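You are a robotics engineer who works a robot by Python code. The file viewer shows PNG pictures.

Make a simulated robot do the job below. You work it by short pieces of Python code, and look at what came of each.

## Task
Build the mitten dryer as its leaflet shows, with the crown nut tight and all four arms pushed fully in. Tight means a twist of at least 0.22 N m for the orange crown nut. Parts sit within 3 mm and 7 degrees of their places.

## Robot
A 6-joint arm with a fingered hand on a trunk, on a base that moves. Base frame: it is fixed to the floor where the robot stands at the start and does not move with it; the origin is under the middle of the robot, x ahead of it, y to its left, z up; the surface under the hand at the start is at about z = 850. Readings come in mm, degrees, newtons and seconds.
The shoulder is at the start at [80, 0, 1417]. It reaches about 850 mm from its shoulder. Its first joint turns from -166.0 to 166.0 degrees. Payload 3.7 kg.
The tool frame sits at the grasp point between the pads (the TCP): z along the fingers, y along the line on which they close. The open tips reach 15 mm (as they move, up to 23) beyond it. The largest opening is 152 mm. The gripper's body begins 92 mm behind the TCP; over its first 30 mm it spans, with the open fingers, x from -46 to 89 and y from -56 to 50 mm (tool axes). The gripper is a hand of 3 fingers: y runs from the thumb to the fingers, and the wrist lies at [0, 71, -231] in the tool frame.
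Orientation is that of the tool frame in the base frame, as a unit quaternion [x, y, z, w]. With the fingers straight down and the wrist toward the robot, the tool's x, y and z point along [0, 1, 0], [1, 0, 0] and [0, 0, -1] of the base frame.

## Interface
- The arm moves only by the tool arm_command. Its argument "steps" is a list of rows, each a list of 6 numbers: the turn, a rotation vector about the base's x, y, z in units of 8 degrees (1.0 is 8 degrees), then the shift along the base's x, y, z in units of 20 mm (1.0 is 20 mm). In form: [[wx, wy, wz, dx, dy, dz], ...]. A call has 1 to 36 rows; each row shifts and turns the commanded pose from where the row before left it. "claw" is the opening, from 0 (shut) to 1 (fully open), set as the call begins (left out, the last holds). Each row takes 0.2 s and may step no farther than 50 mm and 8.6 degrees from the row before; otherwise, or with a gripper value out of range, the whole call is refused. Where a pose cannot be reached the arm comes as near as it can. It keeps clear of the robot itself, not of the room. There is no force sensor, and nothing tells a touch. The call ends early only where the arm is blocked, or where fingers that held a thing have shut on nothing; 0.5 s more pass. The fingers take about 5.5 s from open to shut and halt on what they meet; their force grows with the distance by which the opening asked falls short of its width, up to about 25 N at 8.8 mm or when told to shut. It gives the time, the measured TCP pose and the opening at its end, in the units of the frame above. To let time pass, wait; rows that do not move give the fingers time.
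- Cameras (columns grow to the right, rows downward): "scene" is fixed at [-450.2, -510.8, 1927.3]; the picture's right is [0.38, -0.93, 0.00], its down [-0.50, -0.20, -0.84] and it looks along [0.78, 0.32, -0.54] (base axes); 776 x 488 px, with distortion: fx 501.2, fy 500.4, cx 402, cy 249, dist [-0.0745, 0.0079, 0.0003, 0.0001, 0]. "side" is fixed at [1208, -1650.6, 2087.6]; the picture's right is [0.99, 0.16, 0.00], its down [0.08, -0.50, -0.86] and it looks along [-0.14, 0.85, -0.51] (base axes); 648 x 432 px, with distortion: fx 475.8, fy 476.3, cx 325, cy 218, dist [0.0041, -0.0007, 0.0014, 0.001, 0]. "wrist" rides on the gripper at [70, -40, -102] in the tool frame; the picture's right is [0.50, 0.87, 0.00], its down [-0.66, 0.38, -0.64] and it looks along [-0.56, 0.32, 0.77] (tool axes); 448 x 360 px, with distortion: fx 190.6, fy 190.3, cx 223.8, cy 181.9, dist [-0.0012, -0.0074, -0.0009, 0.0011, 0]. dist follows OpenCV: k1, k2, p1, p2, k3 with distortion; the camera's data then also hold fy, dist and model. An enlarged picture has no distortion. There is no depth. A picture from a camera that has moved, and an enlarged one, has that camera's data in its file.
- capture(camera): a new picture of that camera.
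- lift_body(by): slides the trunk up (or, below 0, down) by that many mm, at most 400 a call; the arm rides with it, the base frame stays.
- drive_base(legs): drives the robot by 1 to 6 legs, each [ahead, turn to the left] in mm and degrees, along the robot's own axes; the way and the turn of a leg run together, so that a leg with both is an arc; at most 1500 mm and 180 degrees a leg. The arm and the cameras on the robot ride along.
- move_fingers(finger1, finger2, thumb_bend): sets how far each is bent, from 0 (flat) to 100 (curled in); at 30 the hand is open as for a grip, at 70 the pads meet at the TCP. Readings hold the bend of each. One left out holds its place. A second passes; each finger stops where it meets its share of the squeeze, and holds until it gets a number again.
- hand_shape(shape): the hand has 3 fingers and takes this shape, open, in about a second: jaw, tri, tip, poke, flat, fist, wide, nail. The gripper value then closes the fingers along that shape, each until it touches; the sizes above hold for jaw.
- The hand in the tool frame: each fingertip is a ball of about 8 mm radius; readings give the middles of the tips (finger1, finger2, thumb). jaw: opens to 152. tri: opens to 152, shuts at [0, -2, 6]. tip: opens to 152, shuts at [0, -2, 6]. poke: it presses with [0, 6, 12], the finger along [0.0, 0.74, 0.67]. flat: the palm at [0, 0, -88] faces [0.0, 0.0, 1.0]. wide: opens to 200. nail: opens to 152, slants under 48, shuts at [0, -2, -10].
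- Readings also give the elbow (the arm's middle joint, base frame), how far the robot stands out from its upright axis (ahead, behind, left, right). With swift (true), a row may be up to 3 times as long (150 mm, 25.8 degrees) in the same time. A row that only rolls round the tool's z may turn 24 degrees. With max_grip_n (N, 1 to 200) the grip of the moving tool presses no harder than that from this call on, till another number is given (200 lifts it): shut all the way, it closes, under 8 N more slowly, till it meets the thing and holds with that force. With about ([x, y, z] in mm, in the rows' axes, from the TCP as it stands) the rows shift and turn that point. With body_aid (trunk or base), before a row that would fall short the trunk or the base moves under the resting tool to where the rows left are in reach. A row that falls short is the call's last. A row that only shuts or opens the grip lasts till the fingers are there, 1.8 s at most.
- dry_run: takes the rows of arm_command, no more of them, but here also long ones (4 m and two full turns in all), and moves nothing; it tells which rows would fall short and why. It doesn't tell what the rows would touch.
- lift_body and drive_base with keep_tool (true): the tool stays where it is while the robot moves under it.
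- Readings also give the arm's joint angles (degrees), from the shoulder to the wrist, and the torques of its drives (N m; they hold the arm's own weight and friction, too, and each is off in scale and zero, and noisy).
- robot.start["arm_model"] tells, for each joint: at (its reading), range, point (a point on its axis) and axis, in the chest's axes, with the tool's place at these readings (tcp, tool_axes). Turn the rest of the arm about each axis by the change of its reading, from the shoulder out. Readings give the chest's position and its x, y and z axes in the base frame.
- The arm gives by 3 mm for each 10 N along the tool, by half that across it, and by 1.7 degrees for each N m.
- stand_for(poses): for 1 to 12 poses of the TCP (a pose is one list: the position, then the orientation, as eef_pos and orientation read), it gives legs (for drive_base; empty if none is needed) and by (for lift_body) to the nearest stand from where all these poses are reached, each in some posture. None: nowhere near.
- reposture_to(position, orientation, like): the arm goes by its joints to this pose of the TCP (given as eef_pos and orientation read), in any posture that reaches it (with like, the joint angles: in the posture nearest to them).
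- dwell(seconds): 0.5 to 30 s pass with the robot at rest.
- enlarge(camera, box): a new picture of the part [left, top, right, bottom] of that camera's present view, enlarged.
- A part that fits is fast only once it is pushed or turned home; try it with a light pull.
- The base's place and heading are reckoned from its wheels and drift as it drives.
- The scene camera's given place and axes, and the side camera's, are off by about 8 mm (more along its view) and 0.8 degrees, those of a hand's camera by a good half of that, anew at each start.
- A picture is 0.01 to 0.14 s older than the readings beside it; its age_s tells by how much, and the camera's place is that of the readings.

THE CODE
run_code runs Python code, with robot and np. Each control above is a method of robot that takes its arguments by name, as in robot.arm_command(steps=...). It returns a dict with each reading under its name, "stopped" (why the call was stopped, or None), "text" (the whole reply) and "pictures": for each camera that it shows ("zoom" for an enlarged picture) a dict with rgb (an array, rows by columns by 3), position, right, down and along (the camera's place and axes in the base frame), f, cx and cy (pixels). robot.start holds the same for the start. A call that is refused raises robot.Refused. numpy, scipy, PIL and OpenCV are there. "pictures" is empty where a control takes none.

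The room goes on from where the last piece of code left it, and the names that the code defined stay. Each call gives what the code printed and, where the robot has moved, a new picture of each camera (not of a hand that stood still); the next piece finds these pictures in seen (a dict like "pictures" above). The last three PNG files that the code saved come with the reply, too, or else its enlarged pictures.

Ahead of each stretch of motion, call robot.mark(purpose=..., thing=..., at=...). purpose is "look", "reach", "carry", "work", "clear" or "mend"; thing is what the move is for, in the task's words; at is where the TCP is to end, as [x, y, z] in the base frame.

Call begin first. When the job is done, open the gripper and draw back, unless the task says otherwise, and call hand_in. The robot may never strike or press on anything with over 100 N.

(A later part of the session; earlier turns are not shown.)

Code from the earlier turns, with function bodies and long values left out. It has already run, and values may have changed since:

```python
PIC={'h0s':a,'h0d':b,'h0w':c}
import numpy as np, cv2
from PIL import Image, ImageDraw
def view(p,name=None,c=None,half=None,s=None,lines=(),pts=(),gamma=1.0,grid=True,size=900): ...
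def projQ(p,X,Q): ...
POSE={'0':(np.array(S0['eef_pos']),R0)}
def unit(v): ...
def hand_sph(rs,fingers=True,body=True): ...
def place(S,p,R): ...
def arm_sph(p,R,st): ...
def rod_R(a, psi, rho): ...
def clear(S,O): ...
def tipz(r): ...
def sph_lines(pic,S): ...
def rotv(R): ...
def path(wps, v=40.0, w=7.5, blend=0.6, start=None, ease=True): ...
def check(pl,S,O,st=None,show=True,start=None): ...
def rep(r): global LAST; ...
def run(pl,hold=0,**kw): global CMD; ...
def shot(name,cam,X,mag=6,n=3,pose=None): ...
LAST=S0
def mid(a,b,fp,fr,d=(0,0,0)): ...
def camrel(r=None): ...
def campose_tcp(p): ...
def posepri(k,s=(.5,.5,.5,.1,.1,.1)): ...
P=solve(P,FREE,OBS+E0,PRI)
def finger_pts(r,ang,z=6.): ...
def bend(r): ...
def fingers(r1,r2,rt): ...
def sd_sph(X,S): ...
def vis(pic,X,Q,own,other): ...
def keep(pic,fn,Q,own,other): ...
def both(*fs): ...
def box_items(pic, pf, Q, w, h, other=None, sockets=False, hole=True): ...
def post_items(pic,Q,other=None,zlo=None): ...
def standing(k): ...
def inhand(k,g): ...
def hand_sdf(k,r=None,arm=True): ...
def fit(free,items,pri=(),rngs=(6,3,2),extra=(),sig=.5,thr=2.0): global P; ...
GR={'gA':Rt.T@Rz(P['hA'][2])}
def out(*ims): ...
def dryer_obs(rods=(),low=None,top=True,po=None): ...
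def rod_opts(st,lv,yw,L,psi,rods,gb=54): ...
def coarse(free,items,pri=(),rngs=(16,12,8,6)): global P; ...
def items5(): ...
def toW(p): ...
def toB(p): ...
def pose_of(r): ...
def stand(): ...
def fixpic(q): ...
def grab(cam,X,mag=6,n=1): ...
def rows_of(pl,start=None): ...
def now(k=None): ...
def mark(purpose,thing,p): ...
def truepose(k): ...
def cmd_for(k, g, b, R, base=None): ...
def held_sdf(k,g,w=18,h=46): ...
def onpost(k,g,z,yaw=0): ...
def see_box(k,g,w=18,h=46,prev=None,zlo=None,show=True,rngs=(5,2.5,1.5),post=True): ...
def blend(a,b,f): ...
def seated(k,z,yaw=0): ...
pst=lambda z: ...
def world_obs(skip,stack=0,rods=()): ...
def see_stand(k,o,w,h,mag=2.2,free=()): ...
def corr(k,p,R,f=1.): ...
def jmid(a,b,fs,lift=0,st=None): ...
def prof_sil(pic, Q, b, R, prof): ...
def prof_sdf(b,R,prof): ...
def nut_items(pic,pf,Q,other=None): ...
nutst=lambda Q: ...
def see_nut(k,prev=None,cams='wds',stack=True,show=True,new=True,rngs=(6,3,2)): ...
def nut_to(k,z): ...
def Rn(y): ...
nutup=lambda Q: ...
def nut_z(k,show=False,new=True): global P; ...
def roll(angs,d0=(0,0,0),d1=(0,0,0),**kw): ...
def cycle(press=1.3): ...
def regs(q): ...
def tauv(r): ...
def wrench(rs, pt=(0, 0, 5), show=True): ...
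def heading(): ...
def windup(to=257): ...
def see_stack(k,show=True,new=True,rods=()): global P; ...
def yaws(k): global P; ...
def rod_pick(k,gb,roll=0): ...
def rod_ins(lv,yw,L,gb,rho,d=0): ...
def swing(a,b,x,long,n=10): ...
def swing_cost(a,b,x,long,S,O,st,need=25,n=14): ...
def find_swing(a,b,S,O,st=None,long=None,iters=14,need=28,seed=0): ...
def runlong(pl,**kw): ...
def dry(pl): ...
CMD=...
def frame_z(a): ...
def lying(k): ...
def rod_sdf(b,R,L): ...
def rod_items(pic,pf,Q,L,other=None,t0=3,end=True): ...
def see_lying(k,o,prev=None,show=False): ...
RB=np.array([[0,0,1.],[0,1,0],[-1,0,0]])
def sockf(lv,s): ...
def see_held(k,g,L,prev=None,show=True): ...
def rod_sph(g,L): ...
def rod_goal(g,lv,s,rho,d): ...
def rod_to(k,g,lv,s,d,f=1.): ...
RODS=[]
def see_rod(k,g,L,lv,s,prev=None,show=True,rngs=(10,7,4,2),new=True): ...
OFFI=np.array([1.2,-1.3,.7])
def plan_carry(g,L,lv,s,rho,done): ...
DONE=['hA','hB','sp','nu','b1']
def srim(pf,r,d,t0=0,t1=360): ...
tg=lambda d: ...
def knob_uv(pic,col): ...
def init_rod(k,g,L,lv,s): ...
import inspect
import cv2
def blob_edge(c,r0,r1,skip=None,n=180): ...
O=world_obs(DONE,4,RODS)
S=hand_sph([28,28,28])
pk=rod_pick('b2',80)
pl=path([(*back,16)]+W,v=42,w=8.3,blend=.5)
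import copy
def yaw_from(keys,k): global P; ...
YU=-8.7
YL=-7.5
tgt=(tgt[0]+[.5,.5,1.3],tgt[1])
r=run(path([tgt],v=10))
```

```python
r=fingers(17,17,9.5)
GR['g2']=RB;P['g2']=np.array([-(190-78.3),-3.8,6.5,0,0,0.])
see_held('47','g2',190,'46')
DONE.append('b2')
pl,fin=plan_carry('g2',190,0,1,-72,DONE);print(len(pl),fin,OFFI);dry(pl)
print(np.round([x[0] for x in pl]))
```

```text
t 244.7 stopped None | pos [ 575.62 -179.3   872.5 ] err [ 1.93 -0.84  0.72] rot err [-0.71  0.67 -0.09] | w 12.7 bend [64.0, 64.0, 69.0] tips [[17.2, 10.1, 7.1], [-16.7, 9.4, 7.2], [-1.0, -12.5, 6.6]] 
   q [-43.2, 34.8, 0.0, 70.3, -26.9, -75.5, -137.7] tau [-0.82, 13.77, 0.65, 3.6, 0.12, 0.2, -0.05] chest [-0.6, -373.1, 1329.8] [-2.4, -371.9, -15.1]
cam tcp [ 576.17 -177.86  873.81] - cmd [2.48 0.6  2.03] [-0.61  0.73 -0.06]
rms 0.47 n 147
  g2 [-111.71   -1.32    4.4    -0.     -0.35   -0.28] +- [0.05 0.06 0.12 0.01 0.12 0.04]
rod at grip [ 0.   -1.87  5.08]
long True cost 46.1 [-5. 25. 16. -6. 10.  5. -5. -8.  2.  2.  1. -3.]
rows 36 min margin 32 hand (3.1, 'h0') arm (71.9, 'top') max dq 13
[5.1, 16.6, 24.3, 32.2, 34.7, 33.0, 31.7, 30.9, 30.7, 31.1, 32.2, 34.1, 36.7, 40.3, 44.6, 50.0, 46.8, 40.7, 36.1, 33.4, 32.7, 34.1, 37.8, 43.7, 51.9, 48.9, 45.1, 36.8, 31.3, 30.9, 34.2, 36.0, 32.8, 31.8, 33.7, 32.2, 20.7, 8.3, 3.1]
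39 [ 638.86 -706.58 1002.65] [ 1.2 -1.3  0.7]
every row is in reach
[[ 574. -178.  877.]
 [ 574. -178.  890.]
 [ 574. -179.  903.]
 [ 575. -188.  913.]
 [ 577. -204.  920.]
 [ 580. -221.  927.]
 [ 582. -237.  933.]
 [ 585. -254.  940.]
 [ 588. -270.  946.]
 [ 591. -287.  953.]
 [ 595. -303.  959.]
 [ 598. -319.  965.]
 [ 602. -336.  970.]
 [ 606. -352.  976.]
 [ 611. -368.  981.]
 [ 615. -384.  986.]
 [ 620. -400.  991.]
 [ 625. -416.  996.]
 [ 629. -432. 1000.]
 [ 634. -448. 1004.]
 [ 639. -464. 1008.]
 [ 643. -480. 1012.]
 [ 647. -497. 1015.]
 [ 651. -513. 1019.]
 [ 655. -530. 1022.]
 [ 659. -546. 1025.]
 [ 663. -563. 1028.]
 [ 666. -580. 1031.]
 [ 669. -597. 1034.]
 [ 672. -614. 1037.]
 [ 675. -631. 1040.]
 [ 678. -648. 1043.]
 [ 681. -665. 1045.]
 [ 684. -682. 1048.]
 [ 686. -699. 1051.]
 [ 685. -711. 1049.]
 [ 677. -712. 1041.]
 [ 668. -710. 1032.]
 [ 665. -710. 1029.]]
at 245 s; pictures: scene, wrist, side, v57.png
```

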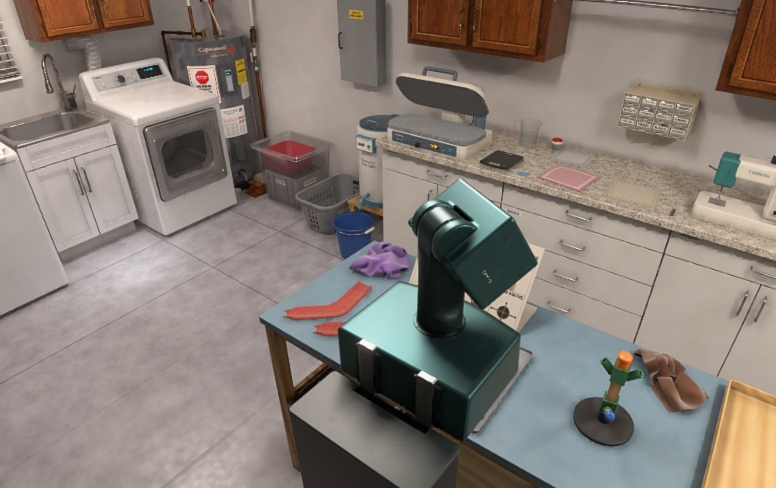

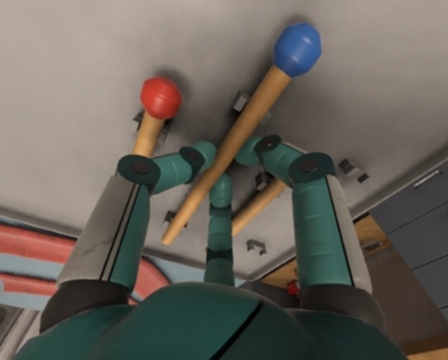

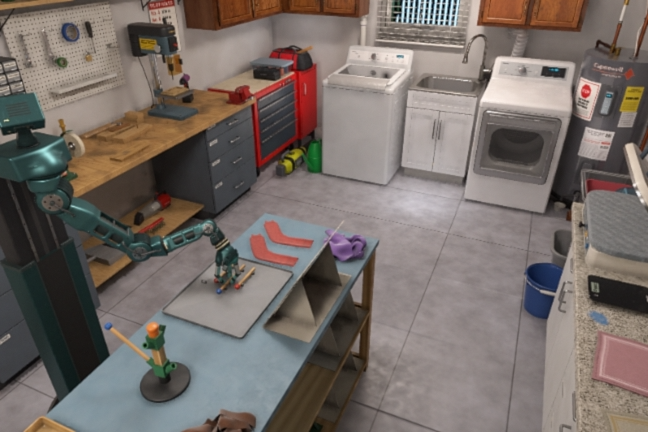

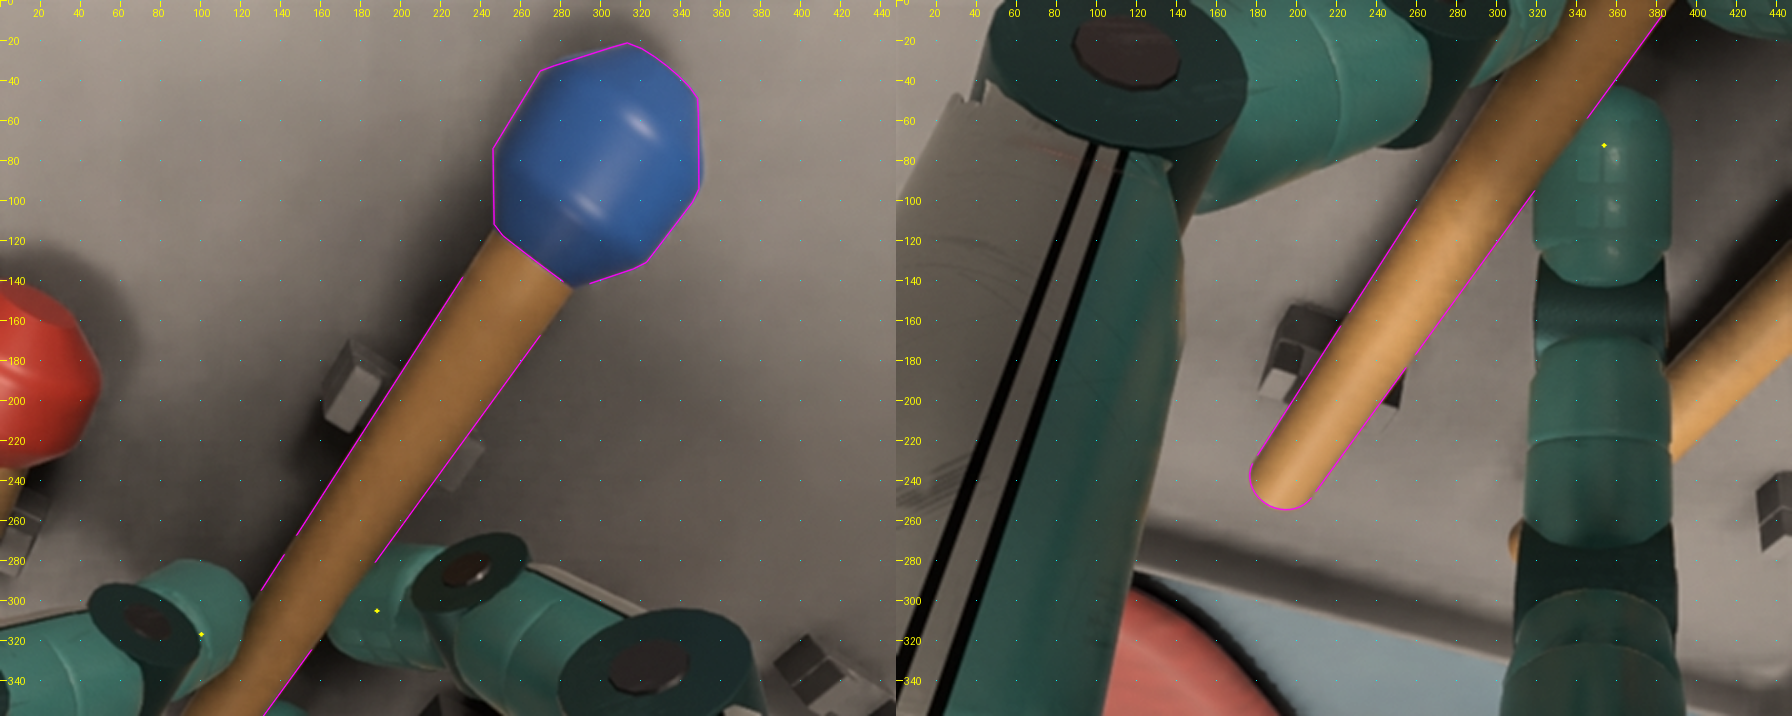

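```python
mark('carry','second blue arm',fin)
r=run(pl[:3]);g0=P['g2'].copy()
see_held('48','g2',190,'47',show=False)
if r['stopped'] is None and np.abs(P['g2']-g0)[:3].max()<6:
    r=run(pl[3:])
    P['e_x']=np.array([-1.2,-1,.5,0,0,0]);see_held('49','g2',190,'x',show=False);see_rod('49','g2',190,0,1,new=False)
```

```text
t 245.7 stopped None | pos [ 576.02 -181.1   903.8 ] err [ 2.22 -1.8   0.74] rot err [-0.42  0.38 -0.16] | w 12.3 bend [64.0, 64.0, 68.0] tips [[17.2, 10.1, 7.1], [-16.7, 9.4, 7.2], [-1.0, -12.5, 6.6]] 
   q [-42.9, 35.6, 0.0, 75.7, -26.2, -80.7, -140.0] tau [-0.13, 14.98, 1.46, 3.0, -0.23, 0.45, 0.0] chest [-3.1, -372.4, 1329.8] [-2.4, -371.9, -15.1]
cam tcp [ 575.2  -180.68  904.97] - cmd [ 1.4  -1.38  1.91] [-0.46  0.44 -0.25]
rms 0.43 n 147
  g2 [-111.68   -1.04    3.58   -0.     -0.62   -0.16] +- [0.05 0.06 0.13 0.01 0.12 0.04]
rod at grip [ 0.   -1.35  4.79]
t 253.3 stopped None | pos [ 666.44 -710.41 1030.6 ] err [ 1.64 -0.41  1.79] rot err [-0.62 -0.14  0.08] | w 12.2 bend [64.0, 64.0, 68.0] tips [[17.2, 10.1, 7.1], [-16.7, 9.4, 7.2], [0.2, -12.6, 6.4]] 
   q [-2.6, 43.5, 0.0, 58.1, -34.4, -58.7, 104.8] tau [-0.33, 16.7, 0.77, 4.27, -0.64, 0.77, -0.08] chest [-2.7, -372.4, 1329.8] [-2.4, -371.9, -15.1]
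cam tcp [ 667.44 -710.08 1031.19] - cmd [ 2.64 -0.08  2.38] [-0.61 -0.06  0.31]
rms 0.49 n 144
  g2 [-111.72   -1.05    3.77   -0.     -0.45   -0.14] +- [0.05 0.06 0.13 0.01 0.12 0.04]
rod at grip [ 0.   -1.32  4.65]
rms 0.57 n 620
  g2 [-111.71   -0.96    3.79   -0.     -0.43   -0.17] +- [0.05 0.06 0.1  0.01 0.09 0.04]
  e_49 [-1.57 -0.49 -0.86  0.05 -0.01 -0.11] +- [0.13 0.19 0.14 0.12 0.04 0.13]
  po [ 539.55 -698.96   -6.65] +- [0.05 0.04 0.08]
DEPTH -8.41 off (side,up) [0.09 1.08] angle [0.32 0.21] true-cmd [ 1.07 -0.57  1.53] at grip [ 0.   -1.3   4.63]
force: push -1.0 side 0.2 up 0.2
at 253 s; pictures: scene, wrist, side, v58.png
```

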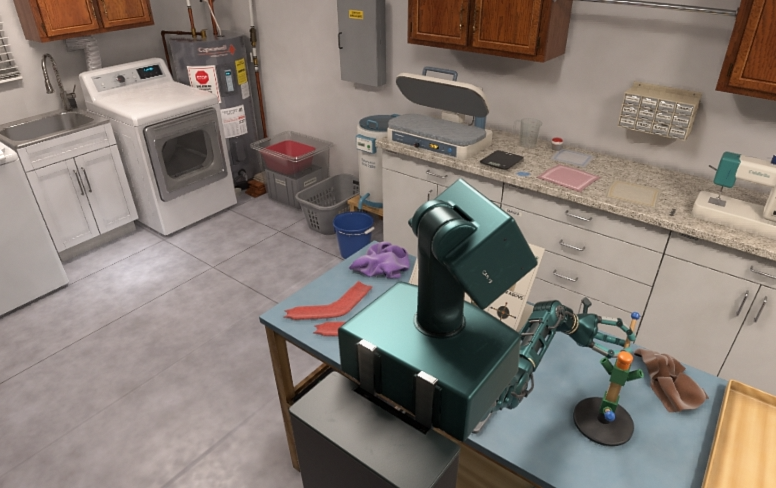

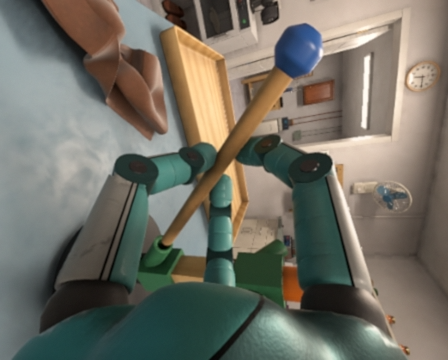

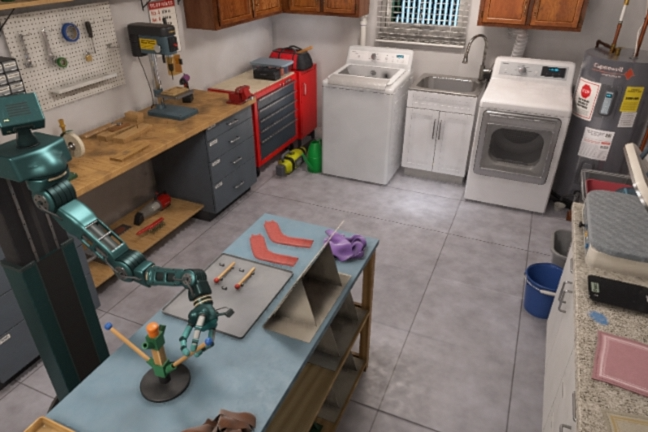

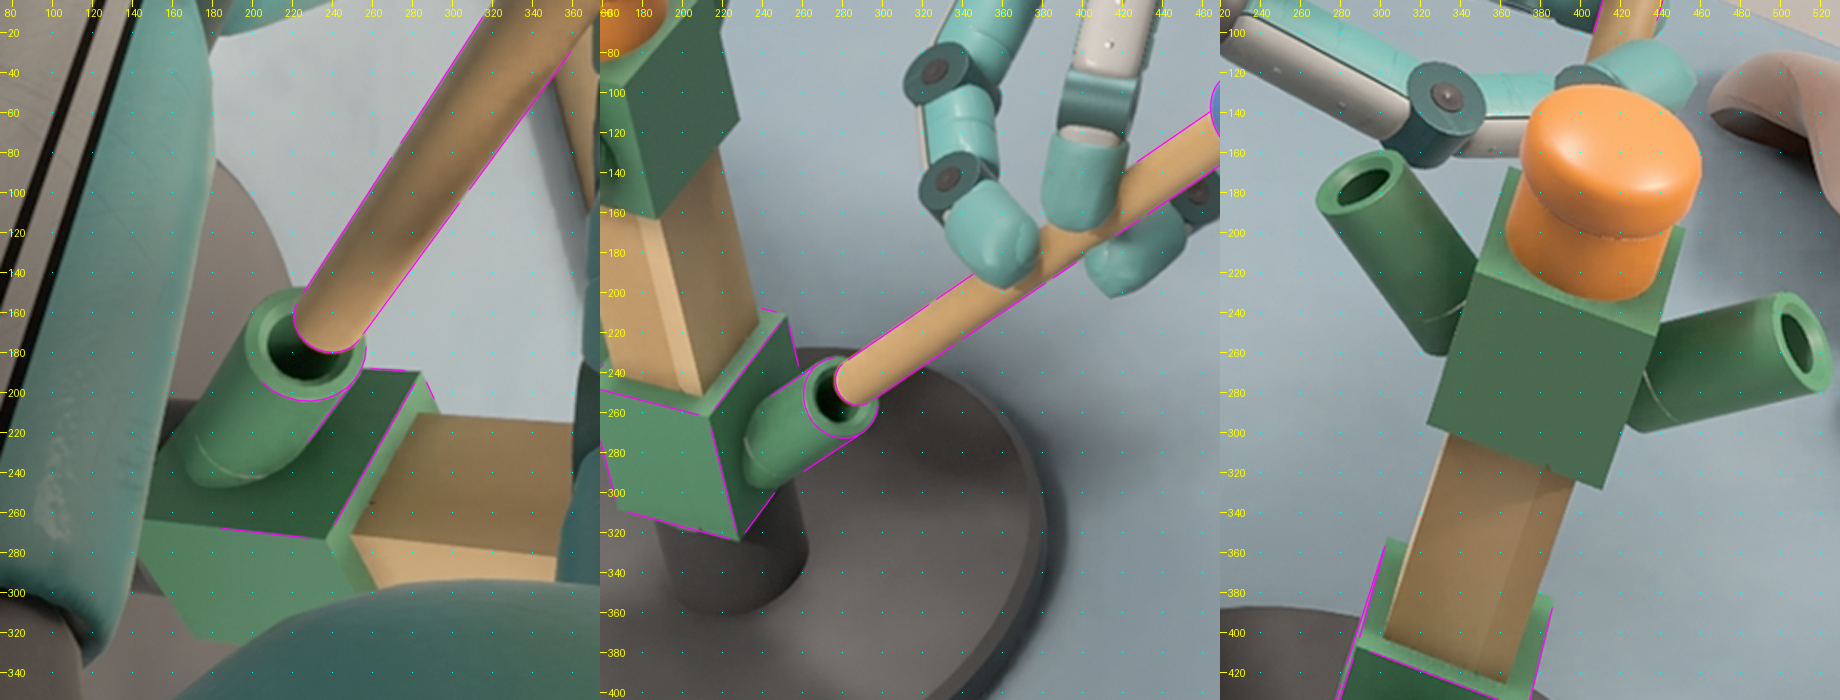

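```python
tg=lambda d:rod_to('49','g2',0,1,d)
mark('work','second blue arm',tg(-29.3)[0])
pl=path([(*tg(3),4),(*tg(-5),3),(*tg(-22),7),(*tg(-31.8),4)],blend=.3);print(len(pl))
r=run(pl)
see_rod('50','g2',190,0,1,'49')
```

```text
10
t 255.5 stopped None | pos [ 639.33 -708.57 1002.3 ] err [ 1.76 -1.38  2.95] rot err [-0.84 -0.23  0.24] | w 12.3 bend [64.0, 64.0, 68.0] tips [[17.2, 10.1, 7.1], [-16.7, 9.4, 7.2], [0.2, -12.6, 6.4]] 
   q [-2.4, 37.2, 0.0, 64.4, -34.2, -58.7, 104.7] tau [1.03, 12.64, 0.56, 2.84, -0.25, 0.24, 0.15] chest [-2.7, -372.2, 1329.9] [-2.4, -371.9, -15.1]
cam tcp [ 639.15 -708.34 1003.77] - cmd [ 1.58 -1.15  4.42] [-0.81 -0.26  0.32]
rms 0.53 n 611
  g2 [-111.46   -1.16    3.94   -0.     -0.46   -0.04] +- [0.05 0.15 0.37 0.01 0.14 0.06]
  e_50 [ 0.46  1.36 -0.55  0.13  0.01  0.13] +- [0.1  0.17 0.09 0.1  0.04 0.11]
  po [ 539.52 -698.94   -6.27] +- [0.05 0.04 0.08]
DEPTH 29.23 off (side,up) [0.19 0.41] angle [-0.08  0.32] true-cmd [2.04 0.21 3.87] at grip [ 0.   -1.24  4.83]
force: push 2.8 side -2.0 up -1.6
at 256 s; pictures: scene, wrist, side, v59.png
```

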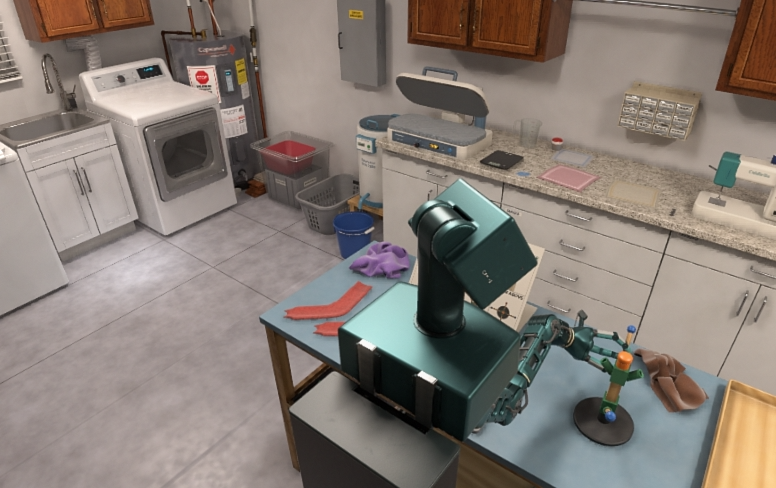

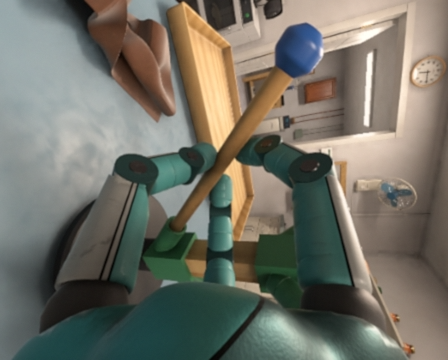

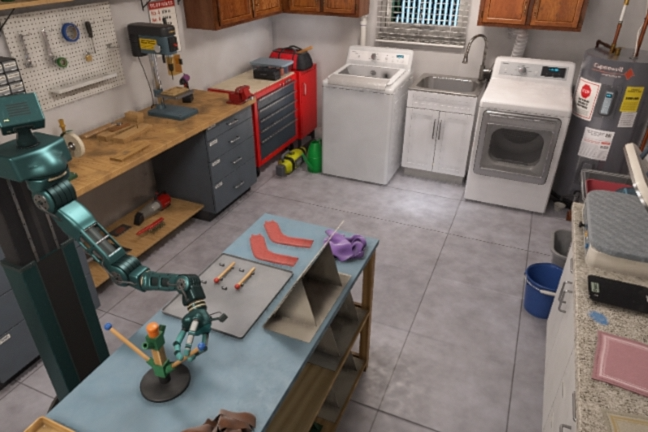

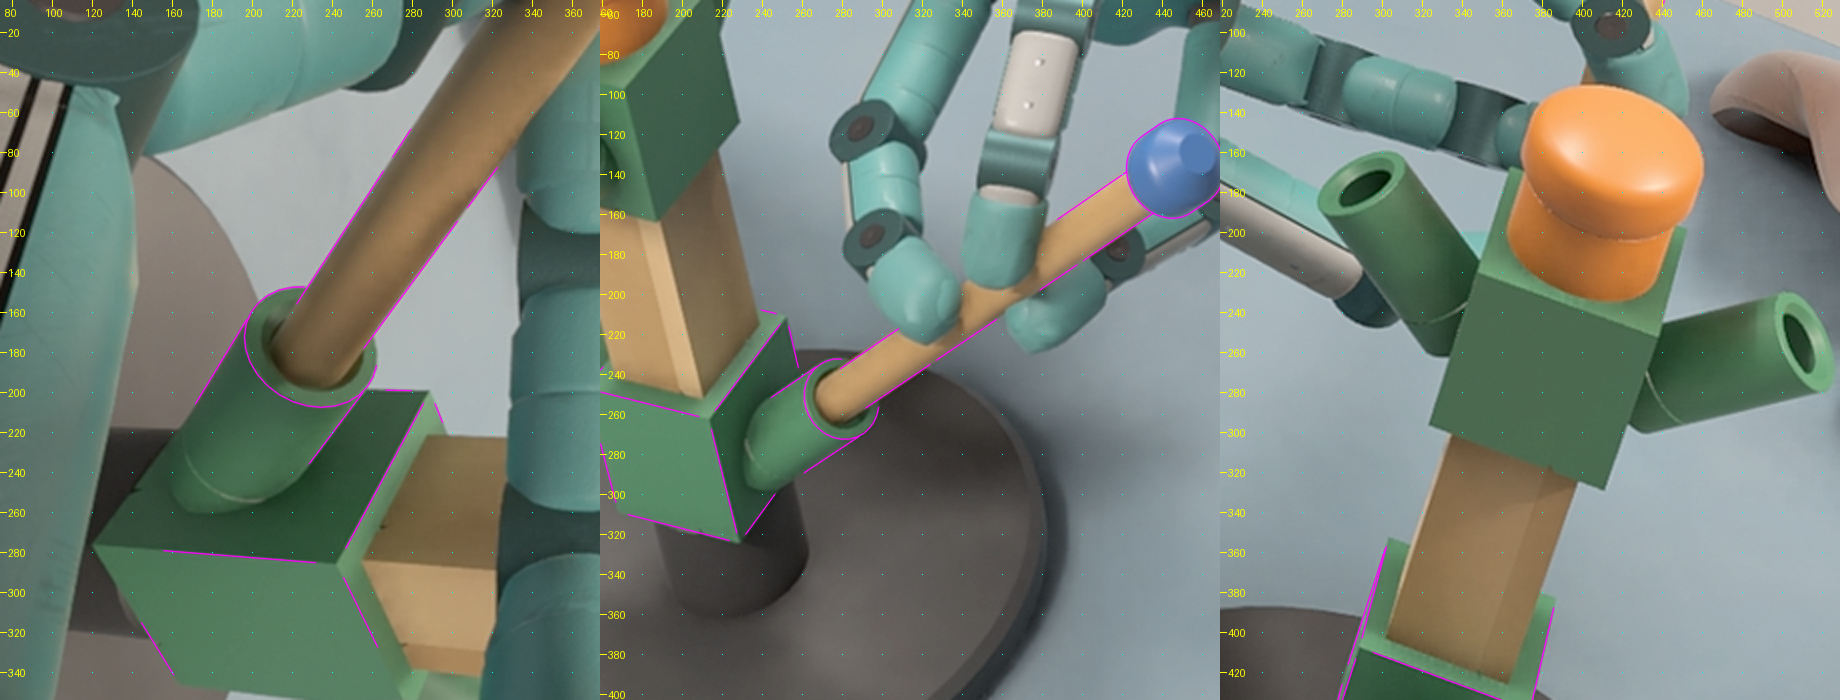

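```python
import types
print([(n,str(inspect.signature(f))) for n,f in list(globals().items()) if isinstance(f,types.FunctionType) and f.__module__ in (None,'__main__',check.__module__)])
print(RB)
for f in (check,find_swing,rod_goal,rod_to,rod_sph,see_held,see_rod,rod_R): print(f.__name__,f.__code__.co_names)
print(LAST['joint angles'])
```

```text
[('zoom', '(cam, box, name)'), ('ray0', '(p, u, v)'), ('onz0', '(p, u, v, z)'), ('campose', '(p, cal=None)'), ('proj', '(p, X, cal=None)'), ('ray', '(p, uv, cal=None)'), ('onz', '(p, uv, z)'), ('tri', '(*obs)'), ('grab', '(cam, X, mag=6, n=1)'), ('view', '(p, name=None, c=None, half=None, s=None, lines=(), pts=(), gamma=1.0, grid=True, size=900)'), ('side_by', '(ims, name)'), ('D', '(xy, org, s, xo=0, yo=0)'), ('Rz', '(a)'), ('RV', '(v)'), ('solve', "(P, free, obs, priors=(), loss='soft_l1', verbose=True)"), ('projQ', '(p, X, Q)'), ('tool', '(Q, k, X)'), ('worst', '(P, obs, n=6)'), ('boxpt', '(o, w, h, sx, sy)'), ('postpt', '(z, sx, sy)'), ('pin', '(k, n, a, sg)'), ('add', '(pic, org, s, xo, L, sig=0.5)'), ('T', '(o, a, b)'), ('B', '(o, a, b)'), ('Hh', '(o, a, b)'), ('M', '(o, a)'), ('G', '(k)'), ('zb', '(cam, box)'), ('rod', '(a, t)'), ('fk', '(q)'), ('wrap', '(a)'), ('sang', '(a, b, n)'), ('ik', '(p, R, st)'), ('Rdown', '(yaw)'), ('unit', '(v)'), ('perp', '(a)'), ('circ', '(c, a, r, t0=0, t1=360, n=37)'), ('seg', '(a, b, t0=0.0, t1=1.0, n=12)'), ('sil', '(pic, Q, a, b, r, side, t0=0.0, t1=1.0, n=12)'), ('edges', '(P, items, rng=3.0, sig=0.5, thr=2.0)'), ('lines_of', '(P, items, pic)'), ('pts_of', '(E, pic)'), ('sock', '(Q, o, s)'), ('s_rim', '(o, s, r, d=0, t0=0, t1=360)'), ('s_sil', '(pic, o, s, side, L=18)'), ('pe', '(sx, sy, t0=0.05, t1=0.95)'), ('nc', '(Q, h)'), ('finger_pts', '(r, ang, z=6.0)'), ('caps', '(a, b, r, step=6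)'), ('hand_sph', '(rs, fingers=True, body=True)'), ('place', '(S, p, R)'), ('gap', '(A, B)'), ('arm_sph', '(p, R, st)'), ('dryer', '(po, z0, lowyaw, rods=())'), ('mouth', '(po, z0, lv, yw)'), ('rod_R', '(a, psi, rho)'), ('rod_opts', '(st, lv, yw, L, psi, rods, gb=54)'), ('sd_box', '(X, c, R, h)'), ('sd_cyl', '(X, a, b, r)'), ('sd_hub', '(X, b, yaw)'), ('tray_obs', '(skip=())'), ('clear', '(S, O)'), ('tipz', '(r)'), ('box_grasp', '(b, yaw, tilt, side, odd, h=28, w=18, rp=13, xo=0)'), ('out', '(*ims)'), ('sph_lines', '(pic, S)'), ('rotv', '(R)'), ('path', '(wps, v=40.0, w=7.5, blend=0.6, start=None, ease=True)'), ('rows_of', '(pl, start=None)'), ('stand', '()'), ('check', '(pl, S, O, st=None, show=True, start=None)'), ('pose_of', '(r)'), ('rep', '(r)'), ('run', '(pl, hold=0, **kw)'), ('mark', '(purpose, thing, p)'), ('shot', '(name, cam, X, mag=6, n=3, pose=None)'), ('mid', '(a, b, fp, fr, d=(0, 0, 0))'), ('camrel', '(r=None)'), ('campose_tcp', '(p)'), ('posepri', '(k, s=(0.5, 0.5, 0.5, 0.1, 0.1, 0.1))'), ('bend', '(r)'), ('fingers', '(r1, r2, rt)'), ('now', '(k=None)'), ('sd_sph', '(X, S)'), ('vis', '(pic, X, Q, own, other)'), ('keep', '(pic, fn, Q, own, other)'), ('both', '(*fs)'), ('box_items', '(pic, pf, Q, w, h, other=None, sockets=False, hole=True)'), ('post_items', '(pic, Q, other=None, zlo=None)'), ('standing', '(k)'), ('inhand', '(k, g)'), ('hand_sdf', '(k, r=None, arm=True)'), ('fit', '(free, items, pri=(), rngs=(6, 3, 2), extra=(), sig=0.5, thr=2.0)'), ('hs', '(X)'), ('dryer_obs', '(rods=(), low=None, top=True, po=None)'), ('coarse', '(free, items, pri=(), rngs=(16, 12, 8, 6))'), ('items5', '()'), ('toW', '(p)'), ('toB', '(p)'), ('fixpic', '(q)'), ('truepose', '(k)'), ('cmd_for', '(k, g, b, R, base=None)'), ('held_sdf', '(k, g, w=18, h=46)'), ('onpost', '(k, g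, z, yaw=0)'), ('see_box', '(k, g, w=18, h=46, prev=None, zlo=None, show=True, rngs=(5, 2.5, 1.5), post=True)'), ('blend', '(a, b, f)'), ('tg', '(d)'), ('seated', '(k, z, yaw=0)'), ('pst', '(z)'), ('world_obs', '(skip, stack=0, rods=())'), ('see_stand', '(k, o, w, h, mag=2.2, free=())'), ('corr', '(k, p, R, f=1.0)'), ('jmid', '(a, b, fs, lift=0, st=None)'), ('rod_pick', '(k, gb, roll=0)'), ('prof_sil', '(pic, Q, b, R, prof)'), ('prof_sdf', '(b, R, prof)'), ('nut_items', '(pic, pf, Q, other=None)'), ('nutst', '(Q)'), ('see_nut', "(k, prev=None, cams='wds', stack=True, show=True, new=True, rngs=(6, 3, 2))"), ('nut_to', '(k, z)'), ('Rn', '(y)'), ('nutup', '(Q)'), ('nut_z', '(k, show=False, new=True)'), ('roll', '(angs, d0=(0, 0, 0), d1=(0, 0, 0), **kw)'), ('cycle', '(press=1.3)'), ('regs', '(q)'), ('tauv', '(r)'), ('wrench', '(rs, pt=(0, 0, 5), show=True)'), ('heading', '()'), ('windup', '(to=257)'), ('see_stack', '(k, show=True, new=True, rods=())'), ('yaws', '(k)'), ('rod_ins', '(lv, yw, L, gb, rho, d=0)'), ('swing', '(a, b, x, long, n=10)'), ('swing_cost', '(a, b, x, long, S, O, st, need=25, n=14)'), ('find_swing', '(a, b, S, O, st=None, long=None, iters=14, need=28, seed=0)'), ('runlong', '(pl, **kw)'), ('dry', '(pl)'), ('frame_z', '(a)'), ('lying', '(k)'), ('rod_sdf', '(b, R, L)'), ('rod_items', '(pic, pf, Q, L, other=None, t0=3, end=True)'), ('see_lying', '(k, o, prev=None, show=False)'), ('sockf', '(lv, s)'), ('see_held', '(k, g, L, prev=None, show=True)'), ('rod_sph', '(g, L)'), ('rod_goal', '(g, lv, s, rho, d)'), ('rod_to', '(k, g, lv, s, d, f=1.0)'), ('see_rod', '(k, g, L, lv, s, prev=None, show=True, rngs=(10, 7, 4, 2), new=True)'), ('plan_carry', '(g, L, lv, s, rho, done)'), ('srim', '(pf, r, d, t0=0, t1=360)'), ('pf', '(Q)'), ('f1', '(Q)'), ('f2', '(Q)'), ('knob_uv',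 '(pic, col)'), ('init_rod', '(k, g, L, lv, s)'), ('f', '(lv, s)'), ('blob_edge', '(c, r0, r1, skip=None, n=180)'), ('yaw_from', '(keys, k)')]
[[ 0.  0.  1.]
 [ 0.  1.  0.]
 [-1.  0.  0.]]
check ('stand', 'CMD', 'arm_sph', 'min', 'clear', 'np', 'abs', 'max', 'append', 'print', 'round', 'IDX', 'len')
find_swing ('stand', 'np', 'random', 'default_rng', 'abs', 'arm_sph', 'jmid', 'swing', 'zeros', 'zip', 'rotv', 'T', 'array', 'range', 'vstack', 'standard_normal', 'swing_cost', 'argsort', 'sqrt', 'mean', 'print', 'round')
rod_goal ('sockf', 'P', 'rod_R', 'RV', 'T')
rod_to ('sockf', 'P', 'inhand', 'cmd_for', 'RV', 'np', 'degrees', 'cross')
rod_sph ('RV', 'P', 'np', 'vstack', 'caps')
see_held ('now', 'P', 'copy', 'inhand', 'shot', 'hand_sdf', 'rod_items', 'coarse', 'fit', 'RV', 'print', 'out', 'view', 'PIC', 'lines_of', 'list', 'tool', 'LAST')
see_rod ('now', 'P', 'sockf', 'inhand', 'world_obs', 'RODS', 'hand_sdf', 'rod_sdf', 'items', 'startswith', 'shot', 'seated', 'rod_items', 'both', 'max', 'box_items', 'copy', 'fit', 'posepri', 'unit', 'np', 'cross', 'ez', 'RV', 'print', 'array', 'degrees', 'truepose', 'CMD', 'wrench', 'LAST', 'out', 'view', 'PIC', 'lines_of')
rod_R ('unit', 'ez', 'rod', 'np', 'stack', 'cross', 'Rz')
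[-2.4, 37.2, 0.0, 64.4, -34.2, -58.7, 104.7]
at 256 s; pictures: none, as the robot has not moved
```

```python
if len(RODS)<2: RODS.append((0,YL,190))
def rod_pick(k,gb,roll=0,psi=180):
    u=unit((P['e'+k]-P[k])*[1,1,0]);R=rod_R(-u,psi,roll);return P[k]+u*gb-R@[0,-2.8,6.6],R
def ins(lv,s,psi,rho,gb,d=-29.3,L=135):
    m,a=sockf(lv,s)(P);R=rod_R(a,psi,rho);return m+a*(L-gb+d)-R@[0,-1.3,4.7],R
st=stand();S=hand_sph([26,26,26]);t_=arm_sph(*CMD,st);print([type(x) for x in t_],t_[1:] if len(t_)>1 else None)
def info(p,O):
    t=arm_sph(*p,st);return t
O=world_obs(DONE,4,RODS)
for psi in (180,0):
    for k in ('r1','r2'):
        g_=rod_pick(k,58,0,psi);print('pick',k,psi,end=' ')
        try: check([g_],S,{n:v for n,v in O.items() if n not in (k,'top')},start=g_)
        except Exception as e: print(e)
import io,contextlib
for s in (-1,1):
    for psi in (180,0):
        for rho in range(-150,181,15):
            g_=ins(1,s,psi,rho,54);f=io.StringIO()
            try:
                with contextlib.redirect_stdout(f): check([g_],S,O,start=g_)
                print(s,psi,rho,np.round(g_[1][:,2],2),f.getvalue().split('\n')[0])
            except Exception as e: pass
```

```text
[<class 'numpy.float64'>, <class 'numpy.ndarray'>, <class 'numpy.ndarray'>] (array([ -2.33,  37.34,   0.  ,  64.01, -33.57, -58.99, 104.89]), array([[ 309.18, -440.92, 1059.94,   45.  ],
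       [ 328.95, -445.36, 1062.8 ,   45.  ],
       [ 348.72, -449.79, 1065.66,   45.  ],
       [ 368.5 , -454.23, 1068.52,   45.  ],
       [ 388.27, -458.66, 1071.39,   45.  ],
       [ 408.04, -463.1 , 1074.25,   45.  ],
       [ 427.81, -467.53, 1077.11,   45.  ],
       [ 447.58, -471.97, 1079.98,   45.  ],
       [ 467.35, -476.4 , 1082.84,   45.  ],
       [ 487.13, -480.84, 1085.7 ,   45.  ],
       [ 506.9 , -485.28, 1088.57,   45.  ],
       [ 526.67, -489.71, 1091.43,   45.  ],
       [ 546.44, -494.15, 1094.29,   45.  ],
       [ 566.21, -498.58, 1097.15,   45.  ],
       [ 309.18, -440.92, 1079.94,   62.  ],
       [ 288.34, -436.25, 1102.67,   62.  ],
       [ 267.5 , -431.57, 1125.4 ,   62.  ],
       [ 246.66, -426.9 , 1148.13,   62.  ],
       [ 225.82, -422.22, 1170.87,   62.  ],
       [ 204.98, -417.55, 1193.6 ,   62.  ],
       [ 184.14, -412.87, 1216.33,   62.  ],
       [ 163.31, -408.2 , 1239.07,   62.  ],
       [ 142.47, -403.52, 1261.8 ,   62.  ],
       [ 121.63, -398.85, 1284.53,   62.  ],
       [ 100.79, -394.17, 1307.27,   62.  ],
       [  79.95, -389.5 , 1330.  ,   62.  ]]))
pick r1 180 [ 538. -133.  874.] margin 35 [ -50.   33.   74.  -30.  -80. -132.] (49.4, 'r2') (243.0, 'r2')
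rows 1 min margin 35 hand (49.4, 'r2') arm (243.0, 'r2') max dq 0
pick r2 180 [ 635. -158.  874.] margin 38 [ -42.   50.   40.  -29.  -62. -131.] (58.6, 'r1') (185.4, 'r1')
rows 1 min margin 38 hand (58.6, 'r1') arm (185.4, 'r1') max dq 0
pick r1 0 [ 543. -134.  874.] margin -99 None (58.5, 'r2') None
min() iterable argument is empty
pick r2 0 [ 640. -159.  874.] margin -99 None (49.5, 'r1') None
min() iterable argument is empty
-1 180 -30 [-0.58 -0.54 -0.61] [ 530. -776. 1099.] margin 18 [  9.  62.  49. -39. -86. 154.] (-11.0, 'nut') (125.6, 'nut')
-1 180 -15 [-0.35 -0.64 -0.68] [ 528. -776. 1099.] margin 29 [ 10.  50.  78. -29. -86. 143.] (-9.2, 'nut') (118.7, 'rod172')
-1 180 0 [-0.1  -0.7  -0.71] [ 527. -776. 1099.] margin 33 [ 13.  41.  96. -17. -82. 136.] (1.1, 'nut') (105.1, 'rod172')
-1 180 15 [ 0.16 -0.71 -0.68] [ 526. -776. 1098.] margin 39 [ 19.  33. 108.  -1. -75. 130.] (11.3, 'h1') (94.6, 'rod172')
-1 180 30 [ 0.41 -0.68 -0.61] [ 525. -777. 1098.] margin 34 [ 26.  26. 113.  19. -65. 120.] (11.3, 'h1') (84.3, 'rod172')
-1 180 45 [ 0.63 -0.6  -0.5 ] [ 524. -777. 1097.] margin 35 [ 34.  21. 112.  46. -57. 103.] (11.3, 'h1') (71.1, 'rod172')
-1 180 60 [ 0.81 -0.47 -0.35] [ 523. -778. 1096.] margin 43 [ 41.  19. 104.  75. -57.  80.] (11.2, 'h1') (61.4, 'rod172')
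-1 180 75 [ 0.93 -0.32 -0.18] [ 523. -779. 1095.] margin 49 [ 46.  22.  90. 100. -66.  59.] (11.0, 'h1') (67.4, 'rod172')
-1 180 90 [ 0.99 -0.14 -0.  ] [ 523. -780. 1094.] margin 32 [ 48.  28.  69. 116. -83.  42.] (10.8, 'h1') (82.2, 'rod172')
-1 180 105 [0.98 0.04 0.18] [ 524. -781. 1093.] margin 7 [  48.   45.   28.  122. -108.   21.] (10.6, 'h1') (83.2, 'rod172')
-1 0 0 [-0.1  -0.7  -0.71] [ 530. -776. 1099.] margin -11 [   8.   68.   36.  -59. -126.  -26.] (1.1, 'nut') (129.5, 'nut')
-1 0 15 [ 0.16 -0.71 -0.68] [ 528. -776. 1099.] margin -8 [  10.   53.   72.  -61. -123.  -42.] (-9.2, 'nut') (122.3, 'rod172')
-1 0 30 [ 0.41 -0.68 -0.61] [ 527. -776. 1099.] margin -2 [  12.   43.   92.  -53. -117.  -48.] (-11.0, 'nut') (108.3, 'rod172')
-1 0 45 [ 0.63 -0.6  -0.5 ] [ 526. -776. 1098.] margin 7 [  17.   35.  105.  -40. -108.  -50.] (-10.3, 'nut') (97.3, 'rod172')
-1 0 60 [ 0.81 -0.47 -0.35] [ 525. -777. 1098.] margin 19 [ 24.  28. 112. -24. -96. -51.] (0.0, 'nut') (87.6, 'rod172')
-1 0 75 [ 0.93 -0.32 -0.18] [ 524. -777. 1097.] margin 34 [ 32.  22. 113.  -6. -81. -55.] (8.3, 'nut') (75.0, 'rod172')
-1 0 90 [ 0.99 -0.14 -0.  ] [ 523. -778. 1096.] margin 40 [ 39.  19. 107.  15. -65. -66.] (10.9, 'h1') (62.7, 'rod172')
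-1 0 105 [0.98 0.04 0.18] [ 523. -779. 1095.] margin 53 [ 45.  21.  94.  41. -53. -86.] (11.0, 'h1') (64.2, 'rod172')
-1 0 120 [0.91 0.23 0.35] [ 523. -780. 1094.] margin 58 [  48.   26.   75.   71.  -51. -114.] (11.2, 'h1') (78.8, 'rod172')
-1 0 135 [0.77 0.39 0.5 ] [ 524. -781. 1094.] margin 26 [  48.   38.   45.   99.  -60. -146.] (11.3, 'h1') (85.7, 'rod172')
1 180 -150 [ 0.41 -0.68  0.61] [ 548. -616. 1093.] margin 43 [ 1.  4. 90. 35. 12. 10.] (9.6, 'h1') (72.8, 'top')
1 180 -135 [ 0.63 -0.6   0.5 ] [ 547. -616. 1094.] margin 43 [  9.  -1. 104.  52. -15.  -5.] (9.7, 'h1') (69.1, 'top')
1 180 -120 [ 0.81 -0.47  0.35] [ 547. -617. 1094.] margin 34 [ 18.  -1. 113.  50. -43.  -0.] (9.7, 'h1') (69.3, 'top')
1 180 -105 [ 0.93 -0.32  0.18] [ 546. -618. 1095.] margin 30 [ 26.   5. 117.  53. -70.   3.] (9.9, 'h1') (68.2, 'rod172')
1 180 -90 [ 0.99 -0.14 -0.  ] [ 546. -619. 1096.] margin 22 [ 32.  13. 116.  57. -93.   6.] (10.0, 'h1') (65.4, 'rod172')
1 180 -75 [ 0.98  0.04 -0.18] [ 547. -620. 1097.] margin 4 [  34.   24.  110.   61. -111.    9.] (8.3, 'nut') (71.0, 'rod172')
1 180 -60 [ 0.91  0.23 -0.35] [ 547. -620. 1098.] margin -11 [  34.   35.   98.   63. -126.   10.] (0.0, 'nut') (65.3, 'rod172')
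1 180 -45 [ 0.77  0.39 -0.5 ] [ 548. -621. 1098.] margin -22 [  32.   45.   83.   62. -137.    7.] (-10.3, 'nut') (62.1, 'rod172')
1 180 -30 [ 0.58  0.54 -0.61] [ 549. -622. 1099.] margin -30 [  30.   57.   61.   52. -145.   -4.] (-11.0, 'nut') (77.7, 'rod172')
1 180 180 [-0.1  -0.7   0.71] [ 550. -615. 1092.] margin 6 [  -8.   28.   44. -142.  -64. -166.] (9.7, 'h1') (29.8, 'top')
1 0 -150 [ 0.41 -0.68  0.61] [ 550. -615. 1092.] margin -3 [  -8.   34.   31. -129. -118.   19.] (10.8, 'h1') (26.7, 'top')
1 0 -135 [ 0.63 -0.6   0.5 ] [ 549. -615. 1092.] margin 25 [  -6.   16.   66. -135.  -90.    6.] (10.6, 'h1') (42.6, 'top')
1 0 -120 [ 0.81 -0.47  0.35] [ 548. -615. 1093.] margin 28 [  -1.    6.   86. -136.  -65.    3.] (10.4, 'h1') (69.0, 'top')
1 0 -105 [ 0.93 -0.32  0.18] [ 547. -616. 1093.] margin 29 [   6.   -0.  101. -135.  -38.    2.] (3.7, 'rod172') (69.6, 'top')
1 0 -90 [ 0.99 -0.14 -0.  ] [ 547. -617. 1094.] margin 29 [  16.   -1.  111. -135.  -10.    4.] (10.0, 'h1') (69.0, 'top')
1 0 -75 [ 0.98  0.04 -0.18] [ 546. -618. 1095.] margin 30 [  24.    3.  117. -133.   17.    6.] (9.9, 'h1') (71.7, 'top')
1 0 -60 [ 0.91  0.23 -0.35] [ 546. -619. 1096.] margin 14 [  31.   11.  117. -131.   41.    8.] (9.7, 'h1') (64.0, 'rod172')
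1 0 -45 [ 0.77  0.39 -0.5 ] [ 547. -619. 1097.] margin 2 [  34.   21.  112.   52.  -61. -170.] (9.7, 'h1') (71.0, 'rod172')
1 0 -30 [ 0.58  0.54 -0.61] [ 547. -620. 1098.] margin 1 [  34.   32.  102.   55.  -77. -171.] (9.6, 'h1') (67.0, 'rod172')
1 0 -15 [ 0.35  0.64 -0.68] [ 548. -621. 1098.] margin -2 [  33.   42.   87.   57.  -89. -174.] (9.7, 'h1') (62.2, 'rod172')
1 0 0 [ 0.1   0.7  -0.71] [ 549. -622. 1099.] margin -8 [  31.   54.   68.   56.  -97. -180.] (1.1, 'nut') (70.9, 'rod172')
1 0 15 [-0.16  0.71 -0.68] [ 551. -622. 1099.] margin 4 [  27.   69.   36.   51. -100.  168.] (-9.2, 'nut') (119.3, 'rod172')
at 256 s; pictures: none, as the robot has not moved
```

```python
GR['g3']=RB;P['g3']=np.array([-(135-55),-1.3,4.7,0,0,0.])
Sh=np.vstack([hand_sph([20,20,13]),rod_sph('g3',135)])
for k in ('r1','r2'):
    g_=rod_pick(k,55);print(k,{n:clear(place(hand_sph([28,28,28]),*g_),{n:v})[0] for n,v in O.items() if n in('r1','r2','top','leaf')})
pk_=rod_pick('r1',55);up=(pk_[0]+[0,0,38],pk_[1])
for s,rho,extra in ((-1,45,[]),(-1,70,[]),(-1,45,[(1,YU+90,135)]),(-1,70,[(1,YU+90,135)]),(1,-105,[]),(1,-95,[])):
    O2=world_obs(DONE+['r1'],4,RODS+extra);g_=ins(1,s,180,rho,55);pre_=ins(1,s,180,rho,55,42)
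    print('---',s,rho,extra,{n:clear(place(S,*g_),{n:v})[0] for n,v in O2.items() if n.startswith(('rod','h1','nut'))})
    W=find_swing(up,pre_,Sh,O2);pl_=path(W,v=42,w=8.3,start=up);check(pl_,Sh,O2,show=False,start=up);print('max z',max(x[0][2] for x in pl_))
```

```text
r1 {'r1': 1.3, 'r2': 48.7, 'top': 4.9, 'leaf': 239.2}
r2 {'r1': 56.8, 'r2': 1.3, 'top': 4.9, 'leaf': 144.5}
--- -1 45 [] {'h1': 10.6, 'nut': 32.2, 'rod172': 59.0, 'rod352': 130.8}
long True cost 56.8 [-10.  -1.  39. -15.  12. -47.  26.   7. -32.  -6. -26.  -0.]
rows 39 min margin 14 hand (19.4, 'h1') arm (47.4, 'rod172') max dq 12
max z 1153.9768328571006
--- -1 70 [] {'h1': 10.4, 'nut': 32.8, 'rod172': 35.2, 'rod352': 126.2}
long True cost 56.6 [-58.  78.   1. -16.  -1. -61.  20.   9. -30.  -1. -34.   1.]
rows 39 min margin 18 hand (11.8, 'h1') arm (67.9, 'top') max dq 11
max z 1145.1919781381187
--- -1 45 [(1, 81.3, 135)] {'h1': 10.6, 'nut': 32.2, 'rod172': 59.0, 'rod352': 130.8, 'rod81': 82.1}
long True cost 56.9 [-36.  -4.  27. -17.  11. -56.  16.  22. -20.  -5. -28.  -0.]
rows 40 min margin 16 hand (17.5, 'h1') arm (67.9, 'top') max dq 12
max z 1146.6191096853786
--- -1 70 [(1, 81.3, 135)] {'h1': 10.4, 'nut': 32.8, 'rod172': 35.2, 'rod352': 126.2, 'rod81': 96.3}
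long True cost 56.2 [-54.  13.  41. -27.  -2. -62.  18.   8. -31.   4. -30.  -1.]
rows 39 min margin 10 hand (19.2, 'h1') arm (72.3, 'top') max dq 8
max z 1152.927617192771
--- 1 -105 [] {'h1': 9.1, 'nut': 17.8, 'rod172': 47.7, 'rod352': 131.3}
long False cost 211.2 [ 57.  16. -22. -52.  16.  73. -19. -23.  18.  54.  -6.  16.]
rows 40 min margin -4 hand (38.6, 'h1') arm (70.7, 'top') max dq 351
max z 1144.946866498945
--- 1 -95 [] {'h1': 9.2, 'nut': 14.7, 'rod172': 38.9, 'rod352': 129.7}
long False cost 212.9 [ 60.  41. -30. -48.   1.  81. -31. -21.  26.  50.   2.  14.]
rows 40 min margin -6 hand (38.6, 'h1') arm (73.7, 'top') max dq 351
max z 1145.5451969611358
at 256 s; pictures: none, as the robot has not moved
```

```python
def topview(pic,o,z,x0=-20,x1=150,y0=-30,y1=30,s=6):
    u=unit((P['e'+o]-P[o])*[1,1,0]);v=np.cross([0,0,1],u);xs=np.arange(x0,x1,1/s);ys=np.arange(y0,y1,1/s)
    X=P[o]*[1,1,0]+[0,0,z]+xs[None,:,None]*u+ys[:,None,None]*v
    uv=projQ(PIC[pic],X.reshape(-1,3),P).reshape(len(ys),len(xs),2).astype(np.float32)
    im=cv2.remap(np.clip(PIC[pic]['rgb'],0,255).astype(np.uint8),uv[...,0],uv[...,1],cv2.INTER_CUBIC)
    for x in range(0,x1,10):
        cv2.line(im,((x-x0)*s,0),((x-x0)*s,25),(255,255,0),1);cv2.putText(im,str(x),((x-x0)*s+2,14),0,.4,(255,255,0))
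        for y in range(y0,y1,10): cv2.circle(im,((x-x0)*s,(y-y0)*s),1,(0,255,255),-1)
    return Image.fromarray(im)
shot('trayd','side',(P['r1']+P['er2'])/2,6,4)
ims=[topview('trayd','r2',864),topview('trayd','r1',864),topview('wa45','r2',868)]
W_=Image.new('RGB',(ims[0].width,sum(i.height for i in ims)))
for i,x in enumerate(ims): W_.paste(x,(0,i*x.height))
out(W_,view(PIC['trayd'],s=1.3))
print(np.round(hand_sph([28,28,28],body=False)[::4],1))
```

```text
[[ 35.5  20.5 -97.   12.5]
 [ 40.8  23.5 -72.1  12.5]
 [ 46.   26.6 -47.2  12.5]
 [ 43.4  25.  -27.8  11.5]
 [ 37.4  21.6  -8.2   9.5]
 [ 26.9  15.5   3.2   9.5]
 [-38.1  22.  -84.5  12.5]
 [-43.4  25.  -59.6  12.5]
 [-47.3  27.3 -40.9  11.5]
 [-39.4  22.8 -14.7  11.5]
 [-32.2  18.6  -2.5   9.5]
 [ -0.  -41.  -97.   12.5]
 [ -0.  -47.6 -72.2  12.5]
 [ -0.  -54.2 -47.4  12.5]
 [ -0.  -47.4 -30.2  11.5]
 [ -0.  -34.7 -13.7   9.5]
 [ -0.  -29.3   2.1   9.5]]
at 256 s; pictures: v60.png
```

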